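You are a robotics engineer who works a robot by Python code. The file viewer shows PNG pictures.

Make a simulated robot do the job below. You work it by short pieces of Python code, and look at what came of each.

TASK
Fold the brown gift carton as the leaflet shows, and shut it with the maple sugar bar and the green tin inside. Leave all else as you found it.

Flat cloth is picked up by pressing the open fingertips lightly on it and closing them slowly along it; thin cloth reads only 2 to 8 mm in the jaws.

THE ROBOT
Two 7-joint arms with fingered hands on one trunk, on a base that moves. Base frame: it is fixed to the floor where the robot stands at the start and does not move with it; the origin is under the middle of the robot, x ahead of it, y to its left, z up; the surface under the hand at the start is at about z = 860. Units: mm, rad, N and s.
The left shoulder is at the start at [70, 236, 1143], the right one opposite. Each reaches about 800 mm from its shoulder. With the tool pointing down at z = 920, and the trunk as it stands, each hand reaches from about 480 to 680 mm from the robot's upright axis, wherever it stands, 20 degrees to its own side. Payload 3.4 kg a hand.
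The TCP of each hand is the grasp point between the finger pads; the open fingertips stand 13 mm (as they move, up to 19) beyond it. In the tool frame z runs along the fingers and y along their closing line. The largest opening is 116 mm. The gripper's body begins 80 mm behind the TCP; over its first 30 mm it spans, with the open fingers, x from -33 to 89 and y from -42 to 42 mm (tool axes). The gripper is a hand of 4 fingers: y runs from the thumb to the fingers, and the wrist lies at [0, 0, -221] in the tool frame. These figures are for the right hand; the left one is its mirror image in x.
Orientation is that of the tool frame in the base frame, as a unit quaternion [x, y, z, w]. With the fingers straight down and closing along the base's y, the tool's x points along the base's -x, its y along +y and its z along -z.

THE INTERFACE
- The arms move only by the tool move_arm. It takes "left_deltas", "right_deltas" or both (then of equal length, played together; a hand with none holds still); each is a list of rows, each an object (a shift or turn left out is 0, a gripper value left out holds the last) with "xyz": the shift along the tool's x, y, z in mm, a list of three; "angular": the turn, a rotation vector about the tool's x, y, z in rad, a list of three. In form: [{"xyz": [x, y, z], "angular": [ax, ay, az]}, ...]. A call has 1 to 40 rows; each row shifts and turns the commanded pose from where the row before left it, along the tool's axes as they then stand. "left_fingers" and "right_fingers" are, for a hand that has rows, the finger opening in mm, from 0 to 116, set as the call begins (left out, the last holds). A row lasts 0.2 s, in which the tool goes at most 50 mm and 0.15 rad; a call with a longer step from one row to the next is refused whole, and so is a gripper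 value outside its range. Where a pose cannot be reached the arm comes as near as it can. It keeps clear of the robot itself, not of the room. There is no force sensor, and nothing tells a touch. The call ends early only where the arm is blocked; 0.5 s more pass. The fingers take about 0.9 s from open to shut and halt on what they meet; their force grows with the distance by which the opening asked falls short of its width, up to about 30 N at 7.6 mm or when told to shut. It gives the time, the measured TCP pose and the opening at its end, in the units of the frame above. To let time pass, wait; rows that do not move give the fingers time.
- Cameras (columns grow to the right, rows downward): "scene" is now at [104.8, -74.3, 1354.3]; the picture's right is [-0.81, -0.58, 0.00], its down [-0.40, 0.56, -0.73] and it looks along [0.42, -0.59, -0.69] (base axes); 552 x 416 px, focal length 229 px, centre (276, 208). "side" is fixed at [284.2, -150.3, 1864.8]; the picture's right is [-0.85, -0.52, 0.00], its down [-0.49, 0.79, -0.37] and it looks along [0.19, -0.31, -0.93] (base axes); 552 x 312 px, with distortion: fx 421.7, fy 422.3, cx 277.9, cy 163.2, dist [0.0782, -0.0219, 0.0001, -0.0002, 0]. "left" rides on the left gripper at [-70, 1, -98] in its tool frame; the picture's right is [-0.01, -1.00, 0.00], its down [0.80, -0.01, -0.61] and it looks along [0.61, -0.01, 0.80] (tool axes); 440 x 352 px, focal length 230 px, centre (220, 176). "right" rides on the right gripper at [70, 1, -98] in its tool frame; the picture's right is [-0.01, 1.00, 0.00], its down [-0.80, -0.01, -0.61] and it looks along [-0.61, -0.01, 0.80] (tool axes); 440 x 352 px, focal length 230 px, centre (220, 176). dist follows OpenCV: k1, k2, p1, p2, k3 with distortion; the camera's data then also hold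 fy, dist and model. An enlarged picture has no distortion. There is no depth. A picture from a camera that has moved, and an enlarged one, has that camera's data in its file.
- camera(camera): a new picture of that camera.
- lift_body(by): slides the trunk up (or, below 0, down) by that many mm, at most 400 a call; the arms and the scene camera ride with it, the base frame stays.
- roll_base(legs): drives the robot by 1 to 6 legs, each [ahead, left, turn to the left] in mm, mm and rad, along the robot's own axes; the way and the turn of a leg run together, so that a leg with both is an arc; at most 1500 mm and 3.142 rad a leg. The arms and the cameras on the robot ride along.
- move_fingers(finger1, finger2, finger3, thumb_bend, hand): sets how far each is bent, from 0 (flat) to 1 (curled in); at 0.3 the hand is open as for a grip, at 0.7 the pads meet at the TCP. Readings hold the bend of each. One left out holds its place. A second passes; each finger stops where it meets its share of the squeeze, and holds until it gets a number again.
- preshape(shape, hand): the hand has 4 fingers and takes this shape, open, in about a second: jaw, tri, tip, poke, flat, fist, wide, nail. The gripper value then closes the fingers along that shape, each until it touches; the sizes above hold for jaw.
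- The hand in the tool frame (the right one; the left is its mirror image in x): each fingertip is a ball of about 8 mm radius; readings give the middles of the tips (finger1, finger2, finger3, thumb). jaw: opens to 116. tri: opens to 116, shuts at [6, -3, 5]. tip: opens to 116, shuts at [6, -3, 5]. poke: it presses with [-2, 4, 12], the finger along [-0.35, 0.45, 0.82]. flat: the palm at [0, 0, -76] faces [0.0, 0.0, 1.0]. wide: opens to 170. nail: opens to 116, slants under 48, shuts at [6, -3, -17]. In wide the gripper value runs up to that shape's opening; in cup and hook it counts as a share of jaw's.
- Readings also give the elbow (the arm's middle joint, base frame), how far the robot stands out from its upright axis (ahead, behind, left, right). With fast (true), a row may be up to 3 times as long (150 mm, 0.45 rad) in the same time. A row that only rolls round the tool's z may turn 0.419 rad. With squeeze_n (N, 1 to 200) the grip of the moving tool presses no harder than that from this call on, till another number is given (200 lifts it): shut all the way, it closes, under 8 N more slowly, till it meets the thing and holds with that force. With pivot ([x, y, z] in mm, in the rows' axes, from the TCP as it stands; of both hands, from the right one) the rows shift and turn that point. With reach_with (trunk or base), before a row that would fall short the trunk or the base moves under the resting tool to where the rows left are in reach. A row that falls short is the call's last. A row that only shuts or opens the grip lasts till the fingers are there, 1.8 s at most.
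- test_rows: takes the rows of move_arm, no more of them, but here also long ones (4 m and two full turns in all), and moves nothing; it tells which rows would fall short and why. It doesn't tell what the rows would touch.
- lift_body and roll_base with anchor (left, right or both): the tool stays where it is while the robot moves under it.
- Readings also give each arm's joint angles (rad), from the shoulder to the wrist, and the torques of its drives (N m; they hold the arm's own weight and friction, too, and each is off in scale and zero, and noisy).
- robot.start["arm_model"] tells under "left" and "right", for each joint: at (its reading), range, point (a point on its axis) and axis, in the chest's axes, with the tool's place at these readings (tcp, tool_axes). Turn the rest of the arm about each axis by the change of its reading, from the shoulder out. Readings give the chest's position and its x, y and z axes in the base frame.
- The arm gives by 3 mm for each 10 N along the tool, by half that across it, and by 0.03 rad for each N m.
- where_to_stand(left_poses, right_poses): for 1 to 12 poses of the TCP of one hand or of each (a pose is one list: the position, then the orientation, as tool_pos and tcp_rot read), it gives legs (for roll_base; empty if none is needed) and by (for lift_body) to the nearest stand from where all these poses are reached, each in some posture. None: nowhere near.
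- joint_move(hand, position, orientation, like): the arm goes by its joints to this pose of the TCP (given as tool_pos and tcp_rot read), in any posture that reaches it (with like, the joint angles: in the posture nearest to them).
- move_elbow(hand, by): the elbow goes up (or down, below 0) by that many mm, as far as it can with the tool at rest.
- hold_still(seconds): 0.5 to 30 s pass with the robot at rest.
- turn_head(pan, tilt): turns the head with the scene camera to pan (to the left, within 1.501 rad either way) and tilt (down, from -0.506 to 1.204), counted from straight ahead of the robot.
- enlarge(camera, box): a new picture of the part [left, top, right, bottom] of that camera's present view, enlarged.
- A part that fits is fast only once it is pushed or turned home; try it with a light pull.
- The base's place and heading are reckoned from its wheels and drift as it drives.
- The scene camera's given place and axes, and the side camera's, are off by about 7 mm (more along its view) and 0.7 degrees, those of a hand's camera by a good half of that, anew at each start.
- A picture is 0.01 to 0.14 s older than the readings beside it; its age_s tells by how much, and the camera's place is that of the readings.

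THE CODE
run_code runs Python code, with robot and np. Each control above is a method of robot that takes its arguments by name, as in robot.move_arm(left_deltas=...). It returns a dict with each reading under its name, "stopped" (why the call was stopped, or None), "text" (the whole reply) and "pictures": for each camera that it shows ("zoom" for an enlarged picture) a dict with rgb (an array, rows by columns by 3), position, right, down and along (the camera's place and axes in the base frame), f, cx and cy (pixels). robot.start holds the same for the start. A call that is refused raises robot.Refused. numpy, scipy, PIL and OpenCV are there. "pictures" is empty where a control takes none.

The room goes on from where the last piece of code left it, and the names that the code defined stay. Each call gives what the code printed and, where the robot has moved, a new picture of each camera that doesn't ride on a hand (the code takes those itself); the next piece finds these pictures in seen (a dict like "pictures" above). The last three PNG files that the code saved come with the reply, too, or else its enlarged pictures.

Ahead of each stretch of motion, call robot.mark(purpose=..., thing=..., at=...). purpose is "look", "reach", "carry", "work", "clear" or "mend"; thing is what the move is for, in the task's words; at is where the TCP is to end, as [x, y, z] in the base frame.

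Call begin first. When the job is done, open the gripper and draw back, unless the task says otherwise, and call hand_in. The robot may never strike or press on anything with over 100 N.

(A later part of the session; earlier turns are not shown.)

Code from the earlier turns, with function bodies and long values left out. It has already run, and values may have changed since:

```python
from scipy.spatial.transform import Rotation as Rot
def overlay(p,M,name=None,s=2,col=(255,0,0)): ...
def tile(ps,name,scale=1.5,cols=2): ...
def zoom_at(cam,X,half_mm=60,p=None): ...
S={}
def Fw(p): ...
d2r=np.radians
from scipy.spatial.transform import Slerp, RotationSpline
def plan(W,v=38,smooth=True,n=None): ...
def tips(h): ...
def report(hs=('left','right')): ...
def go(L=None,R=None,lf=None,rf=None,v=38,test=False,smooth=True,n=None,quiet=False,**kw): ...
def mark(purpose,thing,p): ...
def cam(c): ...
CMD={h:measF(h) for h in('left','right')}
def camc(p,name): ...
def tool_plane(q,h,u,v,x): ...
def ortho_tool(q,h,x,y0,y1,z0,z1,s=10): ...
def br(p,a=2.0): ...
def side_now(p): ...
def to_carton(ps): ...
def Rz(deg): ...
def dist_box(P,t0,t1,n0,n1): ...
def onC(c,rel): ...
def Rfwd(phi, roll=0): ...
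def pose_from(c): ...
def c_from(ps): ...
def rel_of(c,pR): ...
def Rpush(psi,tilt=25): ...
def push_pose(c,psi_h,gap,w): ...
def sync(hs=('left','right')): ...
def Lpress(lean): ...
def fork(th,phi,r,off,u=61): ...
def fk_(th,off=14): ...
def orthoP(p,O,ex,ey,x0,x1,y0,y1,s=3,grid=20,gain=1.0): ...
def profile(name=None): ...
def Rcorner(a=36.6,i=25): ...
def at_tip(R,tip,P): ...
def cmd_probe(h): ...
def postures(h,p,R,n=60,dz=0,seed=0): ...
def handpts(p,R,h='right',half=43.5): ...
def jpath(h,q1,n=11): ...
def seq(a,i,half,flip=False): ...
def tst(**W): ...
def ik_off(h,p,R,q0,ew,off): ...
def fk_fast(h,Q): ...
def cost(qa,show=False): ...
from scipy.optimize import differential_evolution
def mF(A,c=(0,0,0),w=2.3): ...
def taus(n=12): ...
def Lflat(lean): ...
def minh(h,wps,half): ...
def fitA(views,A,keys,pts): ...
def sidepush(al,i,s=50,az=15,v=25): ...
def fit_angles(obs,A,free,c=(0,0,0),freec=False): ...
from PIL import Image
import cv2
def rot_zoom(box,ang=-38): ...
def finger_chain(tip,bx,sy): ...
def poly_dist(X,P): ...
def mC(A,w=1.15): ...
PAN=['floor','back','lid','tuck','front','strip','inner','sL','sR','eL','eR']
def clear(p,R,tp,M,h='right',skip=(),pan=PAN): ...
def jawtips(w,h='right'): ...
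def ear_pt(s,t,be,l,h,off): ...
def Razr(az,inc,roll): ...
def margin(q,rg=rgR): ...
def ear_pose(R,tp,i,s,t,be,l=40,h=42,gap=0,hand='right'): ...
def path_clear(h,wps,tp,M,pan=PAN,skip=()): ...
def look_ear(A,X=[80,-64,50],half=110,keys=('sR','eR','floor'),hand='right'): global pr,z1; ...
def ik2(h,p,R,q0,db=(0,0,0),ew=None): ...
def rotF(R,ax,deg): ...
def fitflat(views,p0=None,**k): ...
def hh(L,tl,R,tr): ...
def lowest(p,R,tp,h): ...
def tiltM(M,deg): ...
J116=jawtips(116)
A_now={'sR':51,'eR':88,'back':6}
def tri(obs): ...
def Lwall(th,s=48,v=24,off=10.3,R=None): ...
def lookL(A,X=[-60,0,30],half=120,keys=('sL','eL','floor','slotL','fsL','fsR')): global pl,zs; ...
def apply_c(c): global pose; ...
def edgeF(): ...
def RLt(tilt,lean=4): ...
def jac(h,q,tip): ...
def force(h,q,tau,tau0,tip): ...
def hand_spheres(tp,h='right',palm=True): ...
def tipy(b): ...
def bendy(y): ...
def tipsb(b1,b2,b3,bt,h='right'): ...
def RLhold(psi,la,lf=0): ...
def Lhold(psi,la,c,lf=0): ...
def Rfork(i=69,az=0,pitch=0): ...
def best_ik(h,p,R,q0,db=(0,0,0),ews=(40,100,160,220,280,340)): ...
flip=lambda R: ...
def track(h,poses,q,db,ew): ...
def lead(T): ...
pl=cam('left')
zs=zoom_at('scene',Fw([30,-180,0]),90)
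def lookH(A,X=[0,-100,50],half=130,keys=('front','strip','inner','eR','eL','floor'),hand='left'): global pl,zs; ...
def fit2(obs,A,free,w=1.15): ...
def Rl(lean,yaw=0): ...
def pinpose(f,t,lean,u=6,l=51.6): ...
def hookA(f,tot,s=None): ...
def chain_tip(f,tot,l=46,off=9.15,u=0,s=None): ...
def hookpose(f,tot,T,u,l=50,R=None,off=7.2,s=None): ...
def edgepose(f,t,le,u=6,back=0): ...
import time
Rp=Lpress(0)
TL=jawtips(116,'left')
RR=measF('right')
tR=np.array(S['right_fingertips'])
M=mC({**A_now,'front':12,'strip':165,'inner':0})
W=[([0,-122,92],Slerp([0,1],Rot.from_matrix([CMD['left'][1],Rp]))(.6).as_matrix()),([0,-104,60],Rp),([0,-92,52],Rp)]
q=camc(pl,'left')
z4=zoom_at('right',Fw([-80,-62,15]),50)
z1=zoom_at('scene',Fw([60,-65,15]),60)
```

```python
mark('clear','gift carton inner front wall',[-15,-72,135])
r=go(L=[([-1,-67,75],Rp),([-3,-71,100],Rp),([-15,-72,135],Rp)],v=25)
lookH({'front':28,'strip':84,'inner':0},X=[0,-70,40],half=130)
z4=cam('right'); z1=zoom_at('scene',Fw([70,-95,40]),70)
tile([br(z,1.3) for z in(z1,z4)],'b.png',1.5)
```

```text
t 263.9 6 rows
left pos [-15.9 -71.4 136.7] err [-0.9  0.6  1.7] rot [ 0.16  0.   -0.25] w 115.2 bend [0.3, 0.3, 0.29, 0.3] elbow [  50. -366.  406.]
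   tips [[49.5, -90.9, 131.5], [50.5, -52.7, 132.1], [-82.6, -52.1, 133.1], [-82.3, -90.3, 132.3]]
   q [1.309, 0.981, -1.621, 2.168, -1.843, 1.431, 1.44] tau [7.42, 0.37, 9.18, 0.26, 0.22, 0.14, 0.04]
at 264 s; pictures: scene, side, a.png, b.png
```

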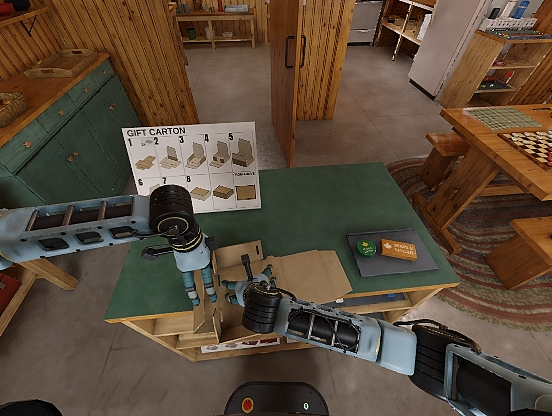

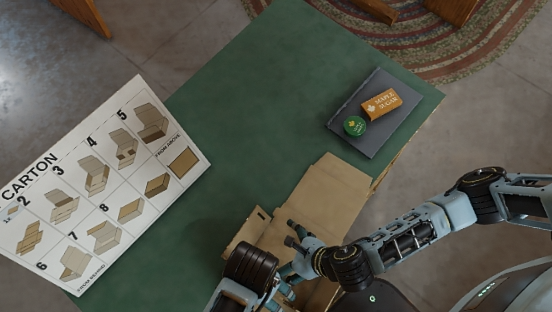

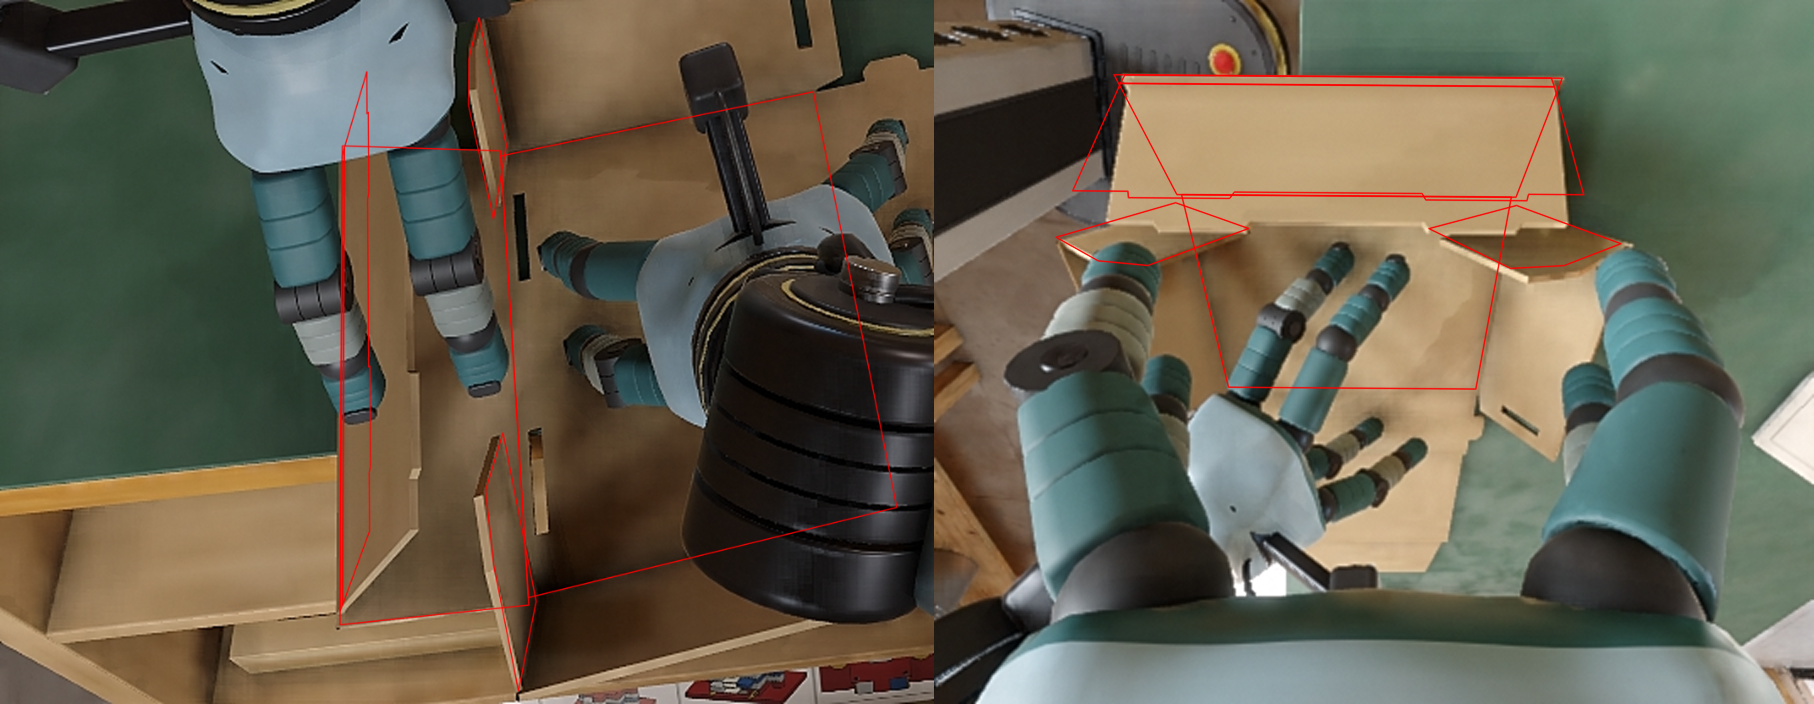

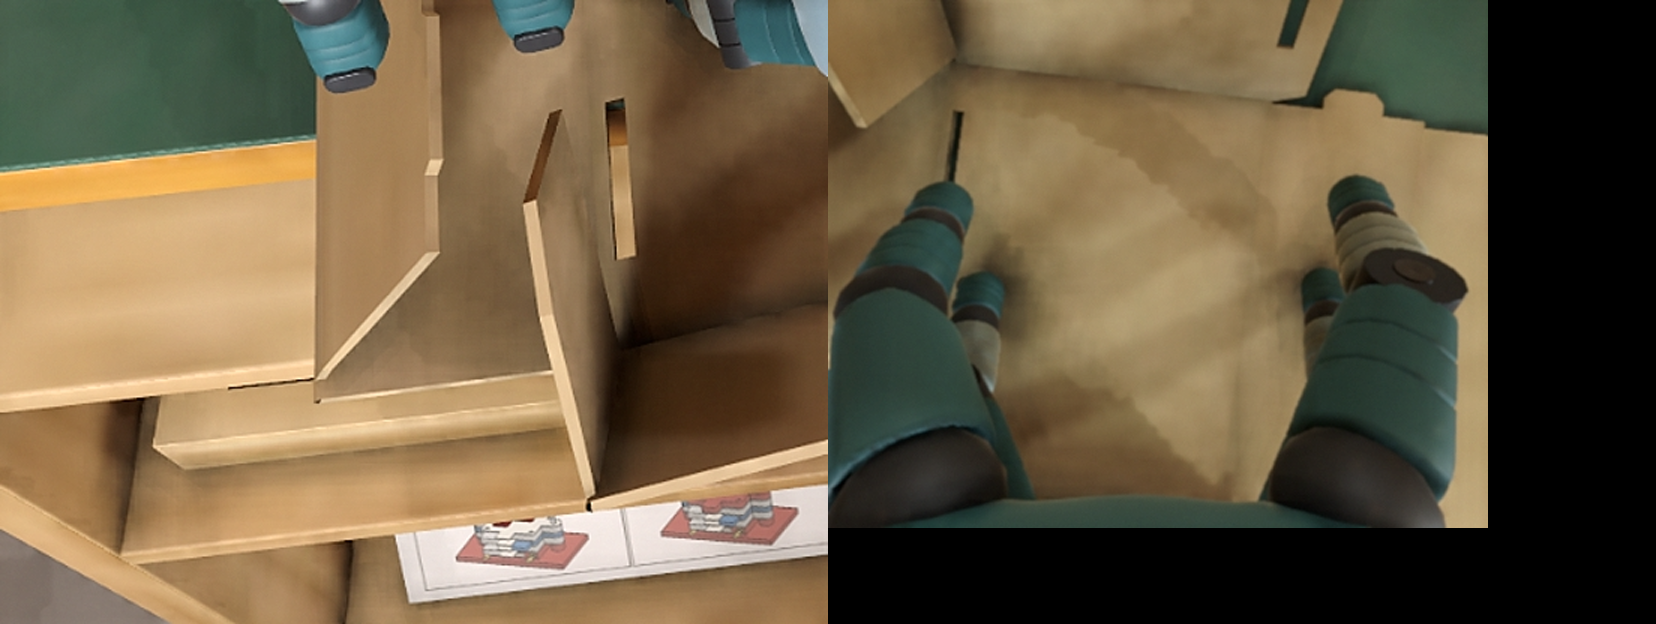

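```python
q=camc(pl,'left'); s_=camc(zs,'scene'); k_=zs['rgb'].shape[1]/934
PL=lambda x,y:np.array([(x-934)/2,y/2]); ZS=lambda x,y:np.array([x*k_,y*k_])
obs=[(q,('inner',10),PL(1105,222)),(q,('inner',1),PL(1570,228)),(q,('front',2),PL(1117,78)),(q,('front',1),PL(1560,79)),(s_,('inner',10),ZS(417,530)),(s_,('front',2),ZS(340,626))]
B=fit2(obs,{**A_now,'front':28,'strip':100},['front','strip'])
A_now.update(front=round(B['front'],1),strip=round(B['strip'],1),inner=0)
lookH({},X=[0,0,30],half=130,keys=('front','strip','inner','eR','eL','floor','sL','sR','slotL','back'))
print(A_now, mC(A_now)['inner'][[0,1,3]])
```

```text
{'front': 27.9, 'strip': 97.1} res [-2.6  0.4 -1.8 -0.6 -1.5 -1.7  1.  -0.4  0.9 -1.  -0.  -0.5]
{'sR': 51, 'eR': 88.5, 'back': 0, 'sL': 54.5, 'eL': 89, 'front': np.float64(27.9), 'strip': np.float64(97.1), 'inner': 0} [[ -84.431 -120.411   36.375]
 [ -81.645  -84.906   87.081]
 [ -63.     -83.185   89.538]]
at 264 s; pictures: a.png
```

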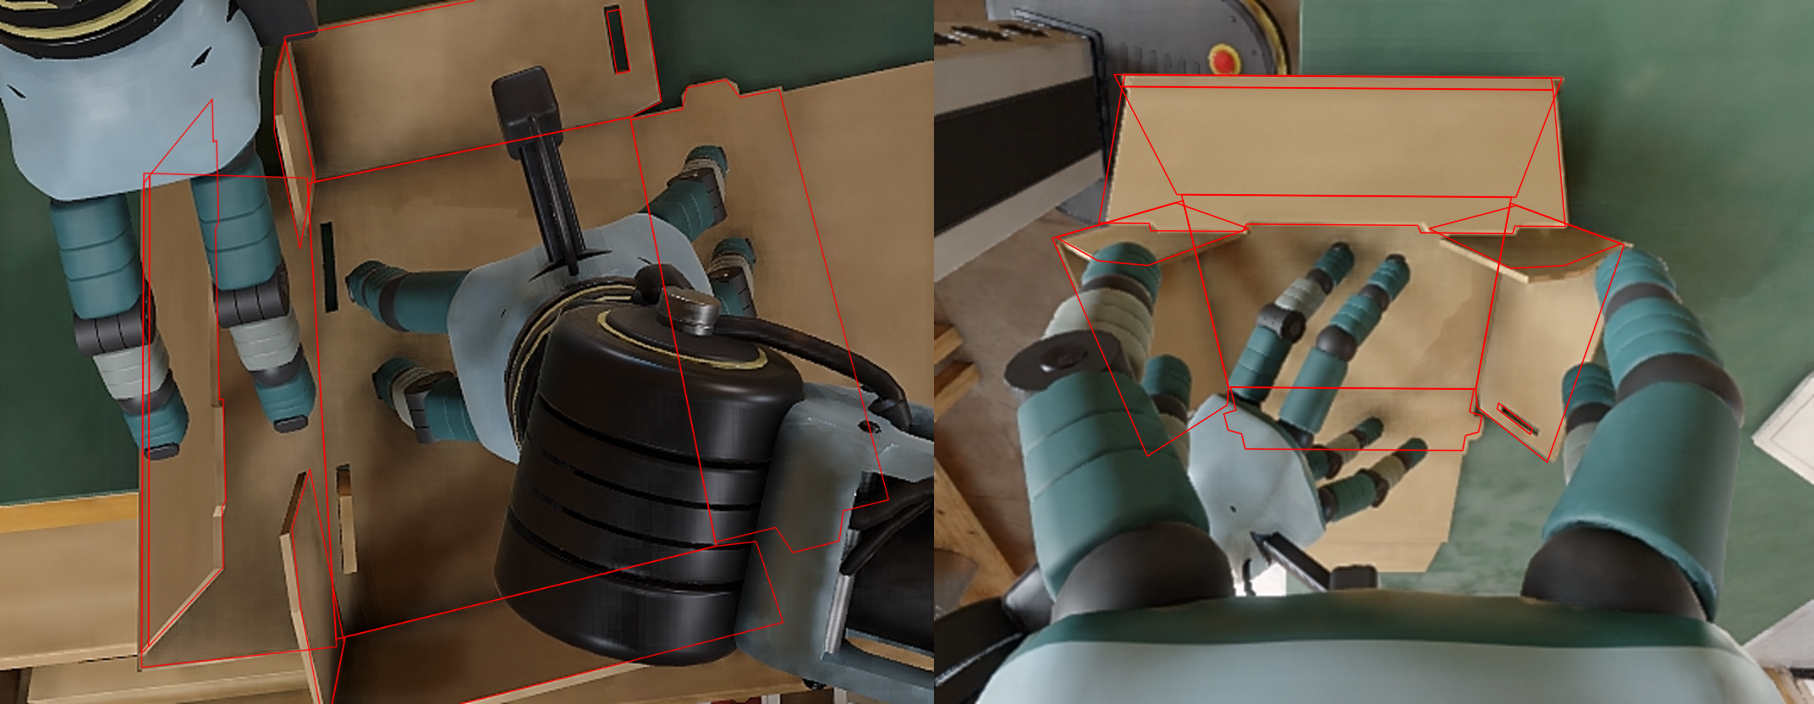

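```python
AF={**A_now,'back':90,'sL':90,'sR':90,'eL':90,'eR':90}
Msw=[mC({**AF,'front':f}) for f in(28,40,50,60,70,80,90)]+[mC({**AF,'front':90,'strip':95,'inner':x}) for x in(10,20,40,60)]
M0=mC(A_now); MB=mC(AF)
def Lhold2(psi,la,lf,c):
    R=RLhold(psi,la,lf); T=tipsb(.3,.3,.3,.3,'left')
    d=(T@R.T)[:,2]; dy=(d[1]-d[0])/(-R[2,1]) if d[1]>d[0] else 0   # close finger1 until both are level
    T[0,1]-=dy; p=np.array([c[0],c[1],10.3])-R@(T[0]+T[1])/2
    return p,R,T
def closefar(p,R,T,u=-95.0):
    T=T.copy()
    for i in(2,3):
        x=p+R@T[i]; T[i,1]+=(u-x[0])/R[0,1]
    return T
def evalL(psi,la,lf,c):
    p,R,T=Lhold2(psi,la,lf,c); Tc=closefar(p,R,T); Tt=T.copy(); Tt[3]=Tc[3]
    ins=clear(p,R,T,M0,'left',pan=['sL','eL','inner'])
    lid=clear(p,R,T,MB,'left',pan=['back','lid','tuck'])
    sw=min(clear(p,R,Tt,M,'left',pan=['inner'])['inner'] for M in Msw)
    return dict(ins=ins,lid=lid,sw=sw,near=(p+T[:2]@R.T).round(0).tolist(),far=(p+Tc[2:]@R.T).round(0).tolist(),y=Tc[:,1].round(0).tolist())
for a in[(27,16,0,(-26,30)),(20,16,0,(-20,30)),(20,16,4,(-22,30)),(20,15,7,(-24,30)),(12,15,5,(-20,32)),(27,15,5,(-28,30))]:
    print(a,evalL(*a))
```

```text
(27, 16, 0, (-26, 30)) {'ins': {'sL': (-5.2, 'Td0.1'), 'eL': (11.8, 'Td0.1'), 'inner': (44.1, 'cam')}, 'lid': {'back': (8.4, '2d1.0'), 'lid': (4.1, 'block'), 'tuck': (-9.8, 'wrist')}, 'sw': (2.7, '1p0.2'), 'near': [[-17.0, 13.0, 10.0], [-35.0, 47.0, 10.0]], 'far': [[-95.0, 16.0, 30.0], [-95.0, -26.0, 35.0]], 'y': [66.0, 66.0, -4.0, -25.0]}
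(20, 16, 0, (-20, 30)) {'ins': {'sL': (-4.0, 'Td0.3'), 'eL': (24.9, 'Td0.1'), 'inner': (43.1, 'cam')}, 'lid': {'back': (7.8, '2p0.2'), 'lid': (-1.0, 'block'), 'tuck': (-9.9, 'wrist')}, 'sw': (1.9, '1p0.2'), 'near': [[-14.0, 12.0, 10.0], [-26.0, 48.0, 10.0]], 'far': [[-95.0, 23.0, 31.0], [-95.0, -18.0, 35.0]], 'y': [66.0, 66.0, -10.0, -24.0]}
(20, 16, 4, (-22, 30)) {'ins': {'sL': (-7.7, 'Td0.3'), 'eL': (23.5, 'Td0.1'), 'inner': (35.0, 'cam')}, 'lid': {'back': (8.2, '2d0.0'), 'lid': (6.4, 'block'), 'tuck': (3.8, 'wrist')}, 'sw': (-0.3, '1p0.2'), 'near': [[-20.0, 11.0, 10.0], [-24.0, 49.0, 10.0]], 'far': [[-95.0, 22.0, 32.0], [-95.0, -19.0, 33.0]], 'y': [56.0, 66.0, -13.0, -27.0]}
(20, 15, 7, (-24, 30)) {'ins': {'sL': (-9.3, 'Td0.3'), 'eL': (23.0, 'Td0.3'), 'inner': (28.0, 'cam')}, 'lid': {'back': (6.7, '2d0.0'), 'lid': (11.2, '2p0.2'), 'tuck': (15.2, 'wrist')}, 'sw': (-2.5, '1p0.2'), 'near': [[-26.0, 9.0, 10.0], [-22.0, 51.0, 10.0]], 'far': [[-95.0, 22.0, 31.0], [-95.0, -19.0, 30.0]], 'y': [48.0, 66.0, -15.0, -29.0]}
(12, 15, 5, (-20, 32)) {'ins': {'sL': (-5.0, 'Td0.3'), 'eL': (40.3, 'Td0.3'), 'inner': (30.9, 'cam')}, 'lid': {'back': (5.7, '2d0.0'), 'lid': (2.0, 'block'), 'tuck': (7.5, 'wrist')}, 'sw': (-0.9, '1p0.2'), 'near': [[-22.0, 12.0, 10.0], [-18.0, 52.0, 10.0]], 'far': [[-95.0, 34.0, 31.0], [-95.0, -5.0, 30.0]], 'y': [53.0, 66.0, -16.0, -24.0]}
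(27, 15, 5, (-28, 30)) {'ins': {'sL': (-7.4, 'Td0.3'), 'eL': (11.2, 'Td0.1'), 'inner': (33.4, 'cam')}, 'lid': {'back': (7.9, '2d0.0'), 'lid': (10.5, '2p0.2'), 'tuck': (7.3, 'wrist')}, 'sw': (0.6, '1p0.2'), 'near': [[-25.0, 10.0, 10.0], [-31.0, 50.0, 10.0]], 'far': [[-95.0, 15.0, 30.0], [-95.0, -28.0, 32.0]], 'y': [53.0, 66.0, -9.0, -29.0]}
at 264 s; pictures: none, as the robot has not moved
```

```python
def scoreL(x):
    e=evalL(x[0],x[1],x[2],x[3:5])
    return -min(e['ins']['sL'][0]+3,e['ins']['eL'][0],e['lid']['back'][0],e['lid']['lid'][0]-1,e['lid']['tuck'][0]-9,e['sw'][0],(-e['y'][3]-10)/2,(e['far'][1][2]-30)*2)
t0=time.time()
s=differential_evolution(scoreL,[(10,45),(13,24),(0,10),(-50,-15),(25,42)],popsize=8,maxiter=25,seed=1,polish=False,tol=0)
print(time.time()-t0,s.x.round(1),s.fun,evalL(*s.x[:3],s.x[3:]))
```

```text
38.06314301490784 [ 22.2  20.8   9.8 -40.3  34.3] -2.2 {'ins': {'sL': (-0.3, 'Td0.3'), 'eL': (23.3, 'Td0.1'), 'inner': (27.4, 'cam')}, 'lid': {'back': (2.3, '2d0.0'), 'lid': (7.1, '2p0.2'), 'tuck': (11.4, 'wrist')}, 'sw': (2.2, '1p0.3'), 'near': [[-41.0, 13.0, 10.0], [-40.0, 55.0, 10.0]], 'far': [[-95.0, 28.0, 33.0], [-95.0, -13.0, 33.0]], 'y': [48.0, 66.0, 0.0, -17.0]}
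at 264 s; pictures: none, as the robot has not moved
```

```python
def Lhold3(psi,la,lf,c1,y1=66):
    R=RLhold(psi,la,lf); T=tipsb(.3,.3,.3,.3,'left'); T[0,1]=y1
    return np.array([c1[0],c1[1],10.0])-R@T[0],R,T
def evalL3(*a):
    p,R,T=Lhold3(*a); Tc=closefar(p,R,T); Tt=T.copy(); Tt[3]=Tc[3]
    return dict(ins=clear(p,R,T,M0,'left',pan=['sL','eL','inner']),lid=clear(p,R,T,MB,'left',pan=['back','lid','tuck']),sw=min(clear(p,R,Tt,M,'left',pan=['inner'])['inner'] for M in Msw),open=(p+T@R.T).round(1).tolist(),far=(p+Tc[2:]@R.T).round(0).tolist(),y=Tc[:,1].round(0).tolist())
for a in[(25,19,8,(-33,17)),(25,19,7,(-35,17)),(20,19,7,(-33,16)),(30,19,8,(-38,18)),(20,17,6,(-30,16))]: print(a,evalL3(*a),'\n')
T1=np.array(J116[0],float)
def backtip(th,u,h=55,off=8.9): th=d2r(th); return np.array([u,66.8+h*np.cos(th)+off*np.sin(th),1.15+h*np.sin(th)-off*np.cos(th)])
for th,a,i,u in[(5,30,30,72),(30,32,30,70),(60,36,30,68),(80,38,30,66),(90,38,30,66),(90,42,30,64)]:
    P=at_tip(Rcorner(a,i),T1,backtip(th,u)); print(th,a,P[0].round(0),clear(*P,J116,mC({**A_now,'back':th}),pan=['back','lid','sR']),best_ik('right',*P,np.array(S['right_joint angles'])))
```

```text
(25, 19, 8, (-33, 17)) {'ins': {'sL': (6.9, 'Td0.3'), 'eL': (20.2, 'Td0.1'), 'inner': (31.7, 'cam')}, 'lid': {'back': (6.6, '2d0.0'), 'lid': (9.7, '2d1.0'), 'tuck': (10.7, 'wrist')}, 'sw': (-0.8, '1p0.2'), 'open': [[-33.0, 17.0, 10.0], [-48.9, 51.1, 15.3], [-159.5, -7.1, 57.8], [-143.6, -41.2, 52.6]], 'far': [[-95.0, 27.0, 33.0], [-95.0, -16.0, 34.0]], 'y': [66.0, 66.0, 11.0, -8.0]} 

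(25, 19, 7, (-35, 17)) {'ins': {'sL': (9.0, 'Td0.3'), 'eL': (22.3, 'Td0.1'), 'inner': (33.3, 'cam')}, 'lid': {'back': (6.5, '2d0.0'), 'lid': (9.1, '2d1.0'), 'tuck': (6.9, 'wrist')}, 'sw': (-0.6, '1p0.2'), 'open': [[-35.0, 17.0, 10.0], [-50.9, 51.2, 14.6], [-161.8, -6.3, 57.3], [-145.9, -40.5, 52.7]], 'far': [[-95.0, 28.0, 32.0], [-95.0, -14.0, 33.0]], 'y': [66.0, 66.0, 14.0, -5.0]} 

(20, 19, 7, (-33, 16)) {'ins': {'sL': (11.1, 'Td0.3'), 'eL': (30.3, 'Td0.3'), 'inner': (32.2, 'cam')}, 'lid': {'back': (6.2, '2d0.0'), 'lid': (8.9, 'block'), 'tuck': (9.2, 'wrist')}, 'sw': (-1.4, '1p0.2'), 'open': [[-33.0, 16.0, 10.0], [-45.9, 51.4, 14.6], [-161.4, 3.8, 57.3], [-148.5, -31.6, 52.7]], 'far': [[-95.0, 31.0, 33.0], [-95.0, -10.0, 33.0]], 'y': [66.0, 66.0, 10.0, -5.0]} 

(30, 19, 8, (-38, 18)) {'ins': {'sL': (6.7, 'Td0.3'), 'eL': (14.1, 'Td0.1'), 'inner': (33.1, 'cam')}, 'lid': {'back': (7.1, '2d0.0'), 'lid': (9.6, '2d1.0'), 'tuck': (8.2, 'wrist')}, 'sw': (-0.2, '1p0.2'), 'open': [[-38.0, 18.0, 10.0], [-56.8, 50.6, 15.3], [-161.9, -17.0, 57.8], [-143.1, -49.6, 52.6]], 'far': [[-95.0, 26.0, 31.0], [-95.0, -19.0, 33.0]], 'y': [66.0, 66.0, 18.0, -6.0]} 

(20, 17, 6, (-30, 16)) {'ins': {'sL': (8.5, 'Td0.4'), 'eL': (29.5, 'Td0.3'), 'inner': (32.8, 'cam')}, 'lid': {'back': (6.2, '2d0.0'), 'lid': (8.1, 'block'), 'tuck': (8.2, 'wrist')}, 'sw': (-0.9, '1p0.2'), 'open': [[-30.0, 16.0, 10.0], [-42.9, 51.5, 14.0], [-160.2, 4.5, 52.4], [-147.2, -31.0, 48.4]], 'far': [[-95.0, 31.0, 31.0], [-95.0, -10.0, 31.0]], 'y': [66.0, 66.0, 7.0, -7.0]} 

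5 30 [117.  72. -17.] {'back': (-6.6, '1d0.3'), 'lid': (-3.4, '1d0.3'), 'sR': (33.6, 'Td0.0')} [(np.float64(0.51), [-0.4, 0.55, -0.89, 1.9, -0.82, -0.29, 2.49], [482.0, 360.0, 221.0])]
30 32 [117.  70.   7.] {'back': (-6.1, '1d0.4'), 'lid': (-4.7, '1d0.4'), 'sR': (20.1, 'Td0.0')} [(np.float64(0.51), [-0.45, 0.56, -0.83, 2.0, -0.52, -0.3, 2.15], [492.0, 361.0, 226.0])]
60 36 [118.  57.  30.] {'back': (-0.3, '1d0.0'), 'lid': (0.0, '1d0.3'), 'sR': (10.8, 'Td0.0')} [(np.float64(0.42), [-0.46, 0.55, -0.81, 2.09, -0.21, -0.34, 1.82], [494.0, 360.0, 226.0])]
80 38 [118.  42.  40.] {'back': (-0.3, '1d0.0'), 'lid': (2.6, '1d0.1'), 'sR': (11.4, 'Td0.0')} [(np.float64(0.41), [-0.42, 0.55, -0.86, 2.11, -0.18, -0.39, 1.78], [487.0, 360.0, 222.0])]
90 38 [118.  32.  42.] {'back': (-0.3, '1d0.0'), 'lid': (3.3, '1d0.1'), 'sR': (8.4, '2d0.4')} [(np.float64(0.41), [-0.38, 0.55, -0.91, 2.1, -0.27, -0.42, 1.88], [478.0, 361.0, 219.0])]
90 42 [118.  36.  42.] {'back': (-0.3, '1d0.0'), 'lid': (3.5, '1d0.0'), 'sR': (11.5, '2d0.3')} [(np.float64(0.4), [-0.45, 0.52, -0.8, 2.11, 0.11, -0.39, 1.45], [491.0, 352.0, 221.0])]
at 264 s; pictures: none, as the robot has not moved
```

```python
def both_clear(L,R,tl,tr,M,panL=PAN,panR=PAN,n=None):
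    o=plan({'left':L,'right':R},n=n)
    for a,b in zip(o['left'][0],o['right'][0]):
        cl=clear(*a,tl,M,'left',pan=panL); cr=clear(*b,tr,M,'right',pan=panR); kl=min(cl,key=lambda k:cl[k][0]); kr=min(cr,key=lambda k:cr[k][0])
        print(a[0].round(0),b[0].round(0),'hh',hh(a,tl,b,tr),'L',kl,cl[kl],'R',kr,cr[kr])
print(evalL3(25,18,7.5,(-27,19.5)))
pH,RH,TH=Lhold3(25,18,7.5,(-27,19.5))
mid=lambda A,B,s:Slerp([0,1],Rot.from_matrix([A,B]))(s).as_matrix()
WL1=[([-60,-62,135],mid(Rp,RH,.4)),([-92,-35,122],mid(Rp,RH,.85)),(pH+[-7,0,62],RH)]
WR1=[(CMD['right'][0]+[6,2,22],Rcorner(10,52)),([45,45,92],Rcorner(14,47)),([120,62,95],Rcorner(22,40)),at_tip(Rcorner(30,33),T1,[122,122,45])]
both_clear(WL1,WR1,TL,J116,mC({**A_now,'back':5}))
print(tst(L=WL1,R=WR1))
```

```text
{'ins': {'sL': (1.9, 'Td0.3'), 'eL': (19.7, 'Td0.1'), 'inner': (33.7, 'cam')}, 'lid': {'back': (4.0, '2d0.0'), 'lid': (7.3, '2d1.0'), 'tuck': (8.1, 'wrist')}, 'sw': (3.3, '1p0.2'), 'open': [[-27.0, 19.5, 10.0], [-42.9, 53.6, 15.0], [-154.4, -4.2, 55.4], [-138.5, -38.4, 50.4]], 'far': [[-95.0, 27.0, 34.0], [-95.0, -16.0, 35.0]], 'y': [66.0, 66.0, 4.0, -14.0]}
[-21. -71. 135.] [-15.  31.  29.] hh (42.2, '2d0.0', 'palm') L inner (30.6, '1d0.0') R back (0.6, '2d0.0')
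[-33. -70. 135.] [-7. 33. 48.] hh (28.7, '2d0.0', 'Tp0.3') L inner (28.0, '1d0.0') R back (19.1, '2d0.0')
[-49. -66. 135.] [14. 38. 75.] hh (13.4, '2d0.0', 'Td0.6') L inner (27.7, '1d0.0') R eR (34.0, '3d0.0')
[-62. -61. 135.] [42. 44. 92.] hh (32.2, '2d0.0', 'Td0.0') L inner (28.4, '1d0.0') R eR (38.8, '3d0.0')
[-75. -55. 133.] [72. 51. 94.] hh (77.4, '1d0.0', 'Td0.0') L inner (30.6, '1d0.0') R sR (27.2, '3d0.0')
[-86. -46. 128.] [106.  59.  95.] hh (121.9, '1d0.1', 'Td0.0') L inner (35.7, '1d0.0') R sR (18.8, '3d0.0')
[-92. -35. 122.] [131.  64.  92.] hh (155.6, '1d0.6', 'Td0.0') L inner (47.1, '1d0.0') R sR (35.0, '3d0.0')
[-95. -17. 113.] [152.  69.  68.] hh (165.5, '2d0.1', '1d0.0') L eL (57.4, '1d0.0') R sR (41.1, '2d0.0')
[-96.  -1. 104.] [163.  71.  45.] hh (169.8, '2d0.0', '1d0.0') L sL (57.7, 'Td0.0') R sR (33.3, '1d0.0')
[-96.   8.  99.] [168.  72.  32.] hh (171.8, '2d0.0', '1d0.0') L sL (53.5, 'Td0.0') R sR (32.1, '1d0.0')
every row is in reach
at 264 s; pictures: scene, side
```

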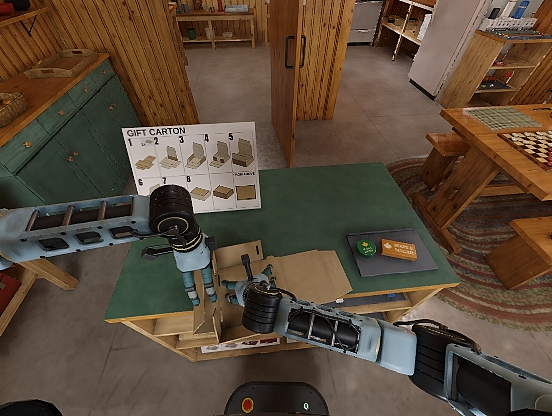

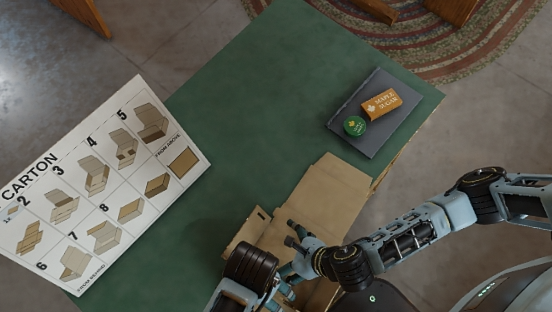

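```python
WR1=[(CMD['right'][0]+[4,4,22],Rcorner(10,52)),([42,58,88],Rcorner(14,47)),([120,68,95],Rcorner(22,40)),at_tip(Rcorner(30,33),T1,[122,122,45])]
mark('reach','gift carton back wall',WR1[-1][0])
r=go(L=WL1,R=WR1,v=32)
tauL0=np.array(S['left_joint torques'])
lookH({'back':5},X=[0,30,20],half=150,keys=('front','inner','eR','eL','floor','sL','sR','slotL','back','lid'))
pr=cam('right'); Image.fromarray(overlay(camc(pr,'right'),mF({**A_now,'back':5}))).save('b.png')
```

```text
t 267.3 11 rows
left pos [-96.8  10.3 101.4] err [-0.8  2.6  2. ] rot [-0.11 -0.14  0.  ] w 115.2 bend [0.3, 0.3, 0.29, 0.3] elbow [  17. -284.  373.]
   tips [[-35.1, 21.6, 74.1], [-50.2, 56.4, 79.2], [-162.4, -1.9, 120.7], [-146.3, -36.1, 115.0]]
   q [1.234, 0.641, -1.655, 1.895, -2.265, 1.408, 2.047] tau [8.66, 0.23, 9.03, 1.28, 0.03, 0.06, -0.03]
right pos [168.1  73.1  32.4] err [0.5 1.  0.6] rot [ 0.04  0.21 -0.08] w 116.1 bend [0.3, 0.3, 0.3, 0.28] elbow [405. 443. 250.]
   tips [[122.9, 122.6, 46.1], [140.1, 133.1, 13.9], [205.6, 19.0, 13.8], [189.1, 9.1, 44.9]]
   q [0.063, 0.84, -1.564, 2.18, -0.922, -0.799, 2.889] tau [1.27, 1.88, 0.44, 5.52, -0.5, 0.18, -0.02]
at 267 s; pictures: scene, side, a.png, b.png
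```

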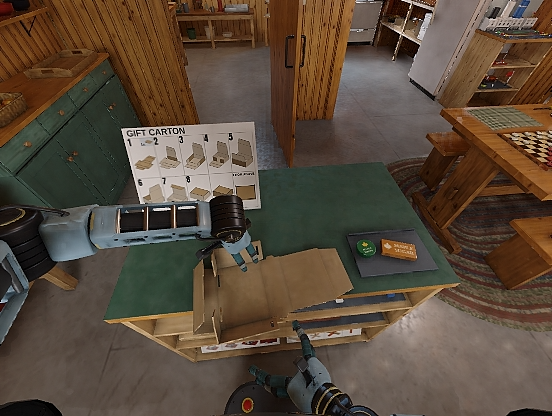

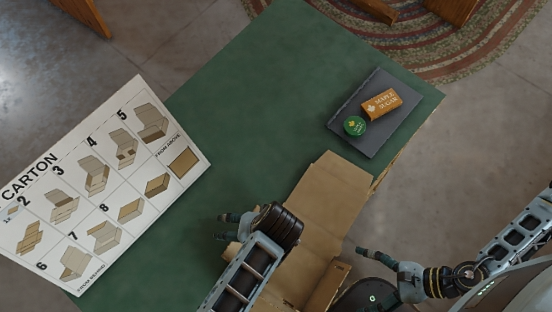

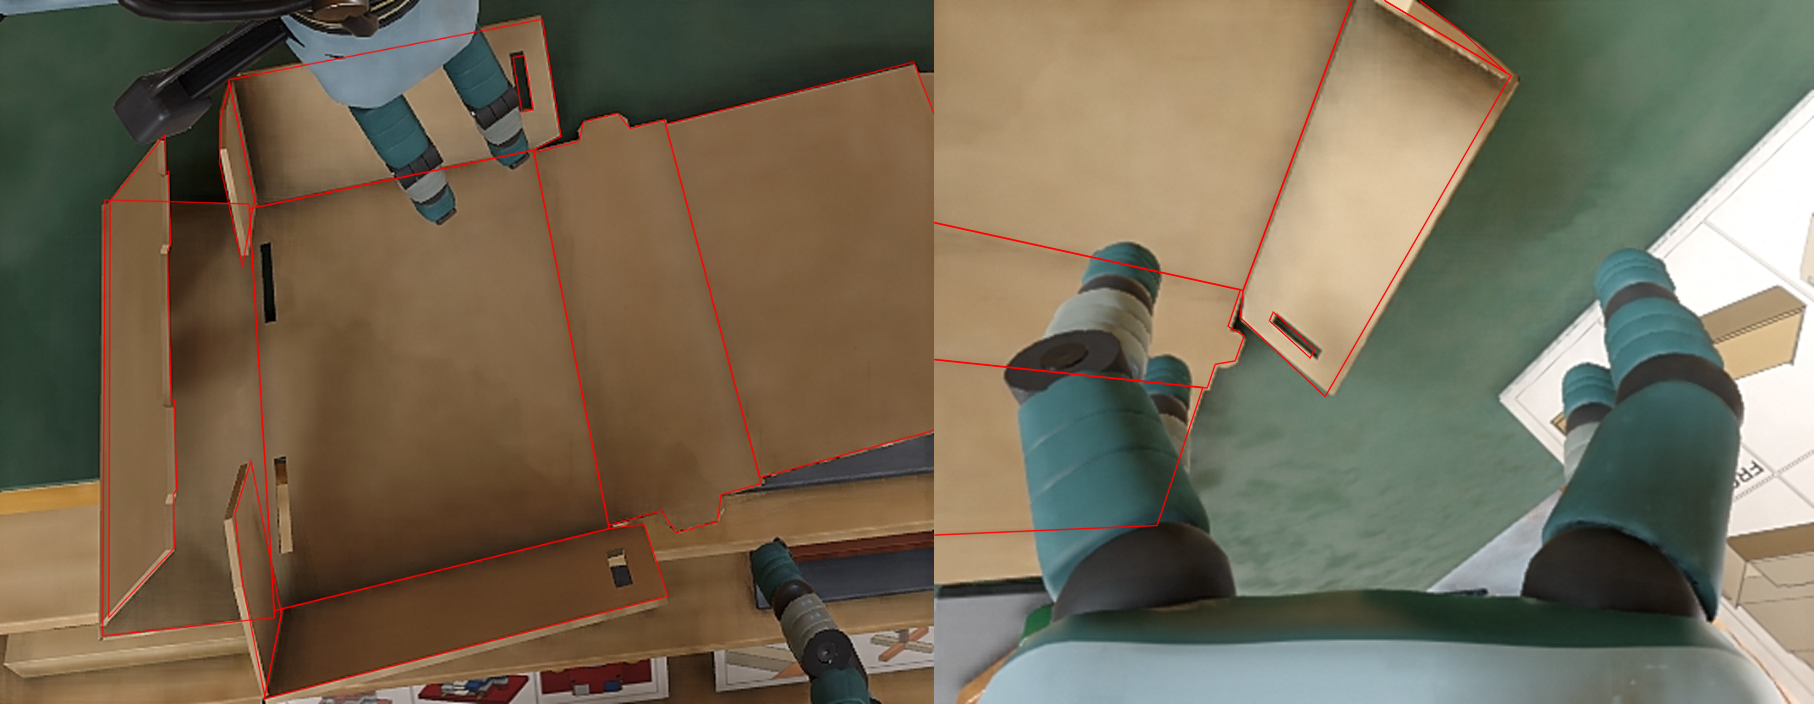

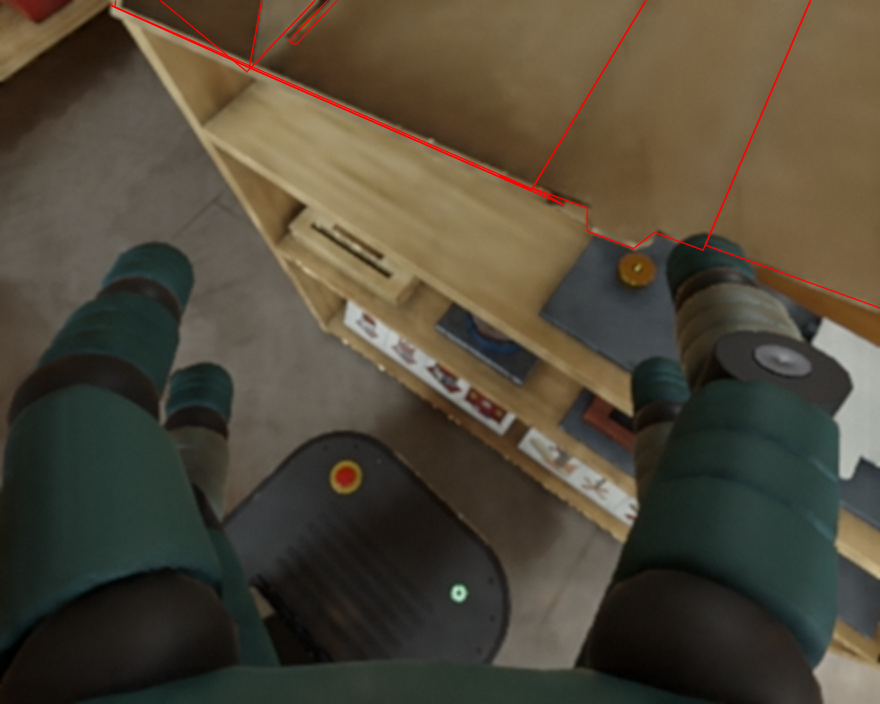

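```python
RH2=RLhold(25,19,7.5)
def Lat(R,c,w): return at_tip(R,TH[0],[c[0],c[1],w])
WL=[Lat(RH,(-34,18),35),Lat(RH,(-30,18),14),Lat(RH2,(-28.5,18),1)]
WR=[at_tip(Rcorner(30,30),T1,[116,121,5]),at_tip(Rcorner(30,30),T1,[100,121,-11])]
mark('reach','gift carton floor and back wall',WL[-1][0])
r=go(L=WL,R=WR,v=20)
print(force('left',np.array(S['left_joint angles']),S['left_joint torques'],tauL0,TH[0]))
lookH({'back':5},X=[0,30,20],half=150,keys=('front','inner','eR','eL','floor','sL','sR','slotL','back','lid'))
```

```text
t 269.2 6 rows
left pos [-88.4   7.3  37.3] err [1.7 1.  7.9] rot [ 0.36 -1.61 -0.22] w 115.2 bend [0.31, 0.3, 0.29, 0.3] elbow [  24. -273.  350.]
   tips [[-27.0, 17.1, 11.3], [-41.4, 53.3, 15.6], [-154.2, -4.8, 55.9], [-138.1, -39.0, 50.4]]
   q [1.127, 0.593, -1.719, 1.777, -2.372, 1.29, 2.068] tau [2.14, 0.1, 0.37, -0.37, 0.63, -0.32, -0.02]
right pos [146.1  70.3 -23.9] err [ 1.1 -0.4  1.1] rot [-0.2   0.09  0.06] w 116.1 bend [0.3, 0.3, 0.3, 0.28] elbow [443. 402. 229.]
   tips [[101.4, 120.1, -9.8], [117.2, 129.7, -43.0], [183.0, 15.7, -42.5], [167.8, 6.8, -10.4]]
   q [-0.194, 0.686, -1.229, 1.885, -1.168, -0.497, 3.014] tau [1.0, 1.94, -0.19, 5.34, -0.31, 0.14, -0.09]
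(array([  1.7,   2. , -22.7]), array([-1.6,  0.2,  2.1, -0.2, -0. ,  0.1,  0. ]))
at 269 s; pictures: scene, side, a.png
```

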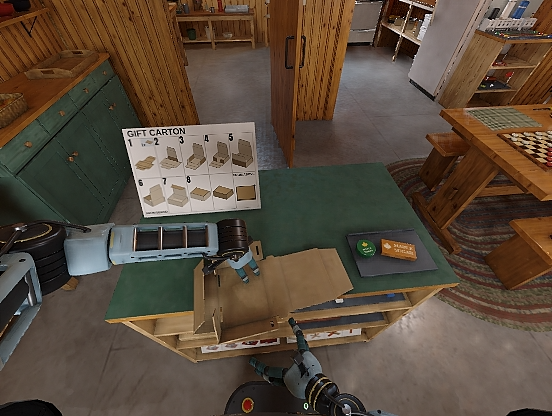

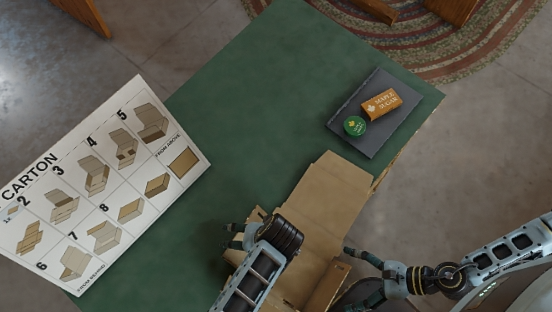

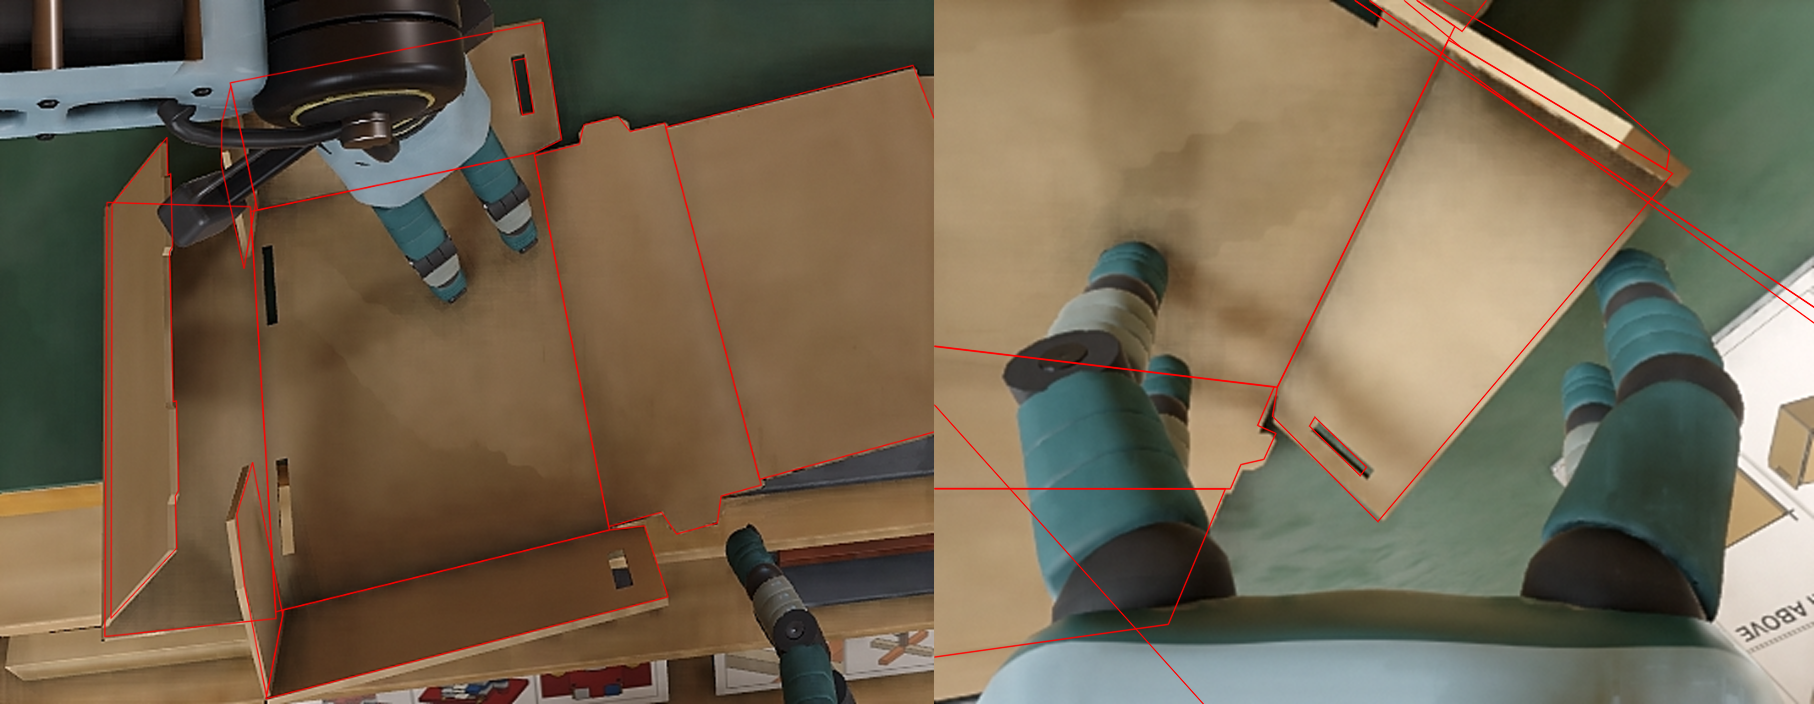

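```python
WR=[at_tip(Rcorner(30,30),T1,[78,121,-9])]+[at_tip(Rcorner(a,30),T1,backtip(th,u,h=54)) for th,a,u in[(15,31,72),(35,33,70),(55,36,68),(72,38,66),(85,39,65)]]
print(tst(R=WR))
mark('work','gift carton back wall',WR[-1][0])
r=go(R=WR,v=16)
def lookB(A,keys=('floor','sL','sR','slotL','slotR','back','lid','tuck')):
    global zs,pl,pr
    zs=zoom_at('scene',Fw([0,50,70]),170); pl=cam('left'); pr=cam('right'); M=mF({**A_now,**A},w=1.15); M={k:M[k] for k in keys}
    Image.fromarray(np.hstack([cv2.resize(overlay(camc(zs,'scene'),M),(934,704)),overlay(camc(pl,'left'),M)])).save('a.png')
    Image.fromarray(overlay(camc(pr,'right'),M)).save('b.png')
lookB({'back':85}); report(['left'])
```

```text
every row is in reach
t 271.6 9 rows
right pos [118.5  38.   41.8] err [1.2 0.2 1.6] rot [-0.15 -0.07 -0.12] w 116.1 bend [0.27, 0.3, 0.3, 0.28] elbow [411. 412. 230.]
   tips [[65.3, 83.5, 56.8], [80.8, 92.2, 22.6], [163.3, -10.4, 23.3], [149.6, -21.5, 55.3]]
   q [-0.044, 0.717, -1.264, 2.108, -0.593, -0.515, 2.464] tau [1.69, 0.57, 0.98, 6.37, -0.51, 1.01, -0.18]
left pos [-90.2   7.2  37.2] err [-0.1  0.9  7.8] rot [ 0.51 -1.57 -0.25] w 115.2 bend [0.3, 0.3, 0.29, 0.3] elbow [  27. -274.  348.]
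   tips [[-27.6, 19.0, 10.6], [-43.2, 53.3, 15.6], [-156.0, -4.9, 55.9], [-139.9, -39.1, 50.2]]
   q [1.131, 0.595, -1.719, 1.78, -2.372, 1.293, 2.066] tau [2.05, -0.69, -0.49, 0.89, 0.86, -0.54, 0.05]
at 272 s; pictures: scene, side, a.png, b.png
```

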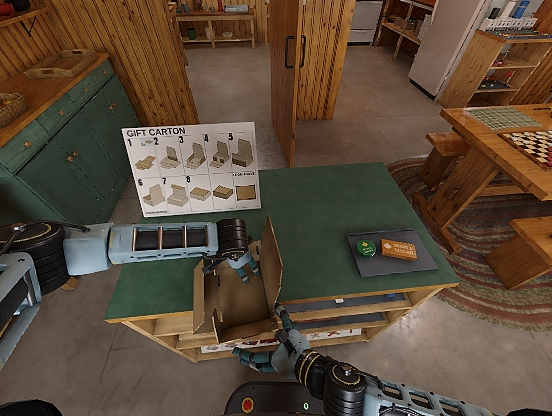

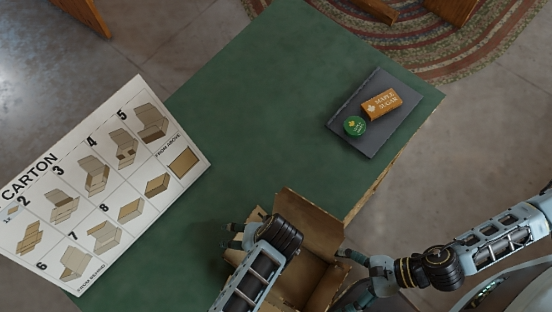

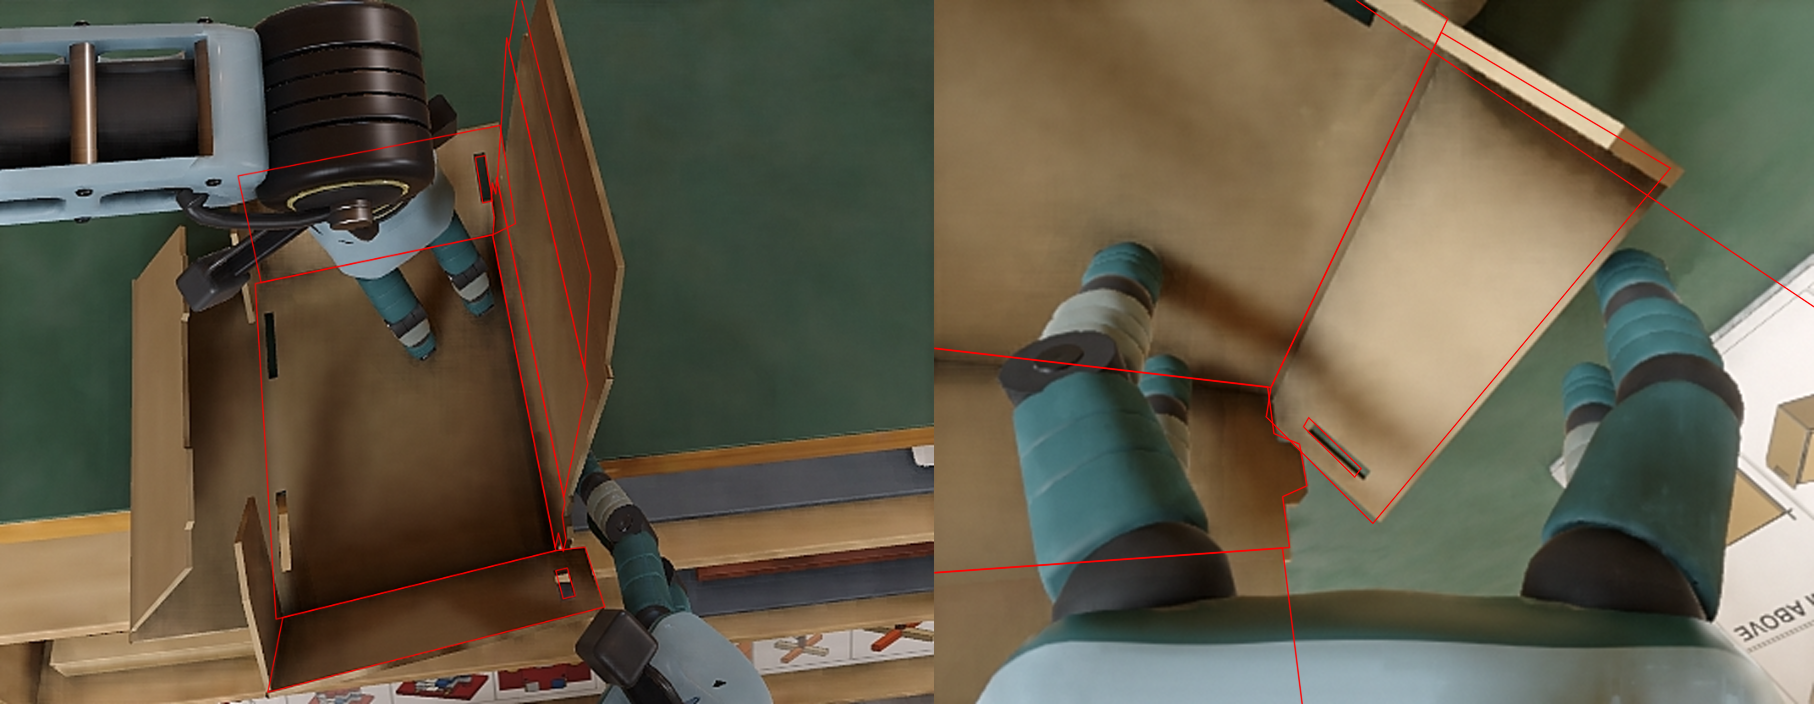

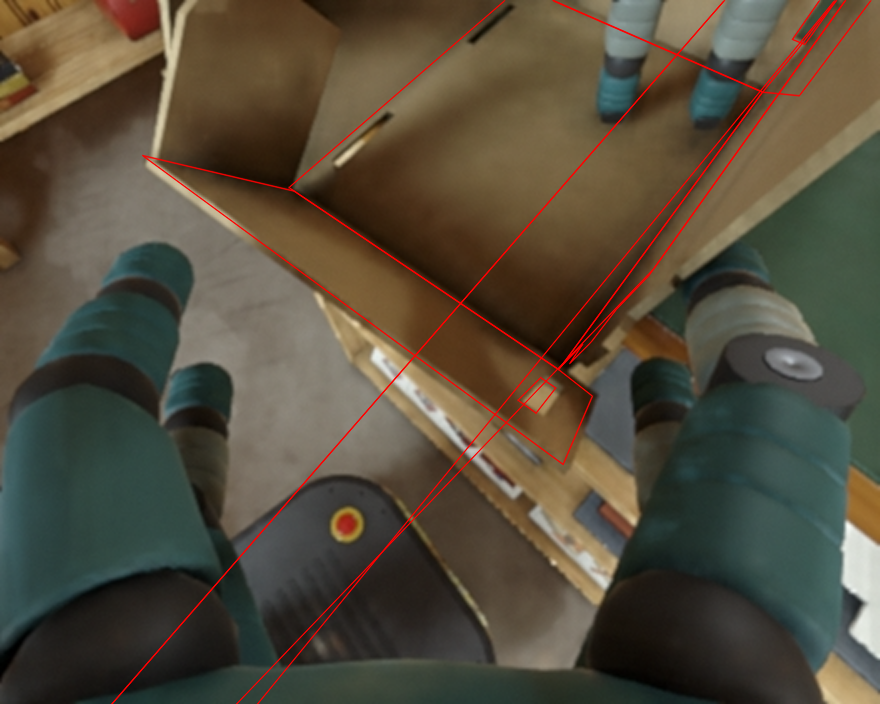

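```python
s_=camc(zs,'scene'); k_=zs['rgb'].shape[1]/934
B=fit2([(s_,('tuck',2),ZS(622,266)),(s_,('tuck',3),ZS(606,376)),(s_,('lid',1),ZS(526,37))],{**A_now,'back':82},['back'])
z1=zoom_at('right',Fw([90,68,35]),40); z2=zoom_at('left',Fw([-92,68,30]),40); z3=zoom_at('scene',Fw([90,68,35]),40); z4=zoom_at('side',Fw([90,68,35]),50)
M=mF({**A_now,**B},w=1.15); M={k:M[k] for k in('back','slotL','slotR','floor','sR','sL')}
tile([overlay(camc(z1,'right'),M),overlay(camc(z2,'left'),M),overlay(camc(z3,'scene'),M),overlay(side_now(z4),M)],'b.png',.8)
```

```text
{'back': 82.4} res [-0.3  1.5  0.3 -3.9 -0.4 -0.6]
at 272 s; pictures: b.png
```

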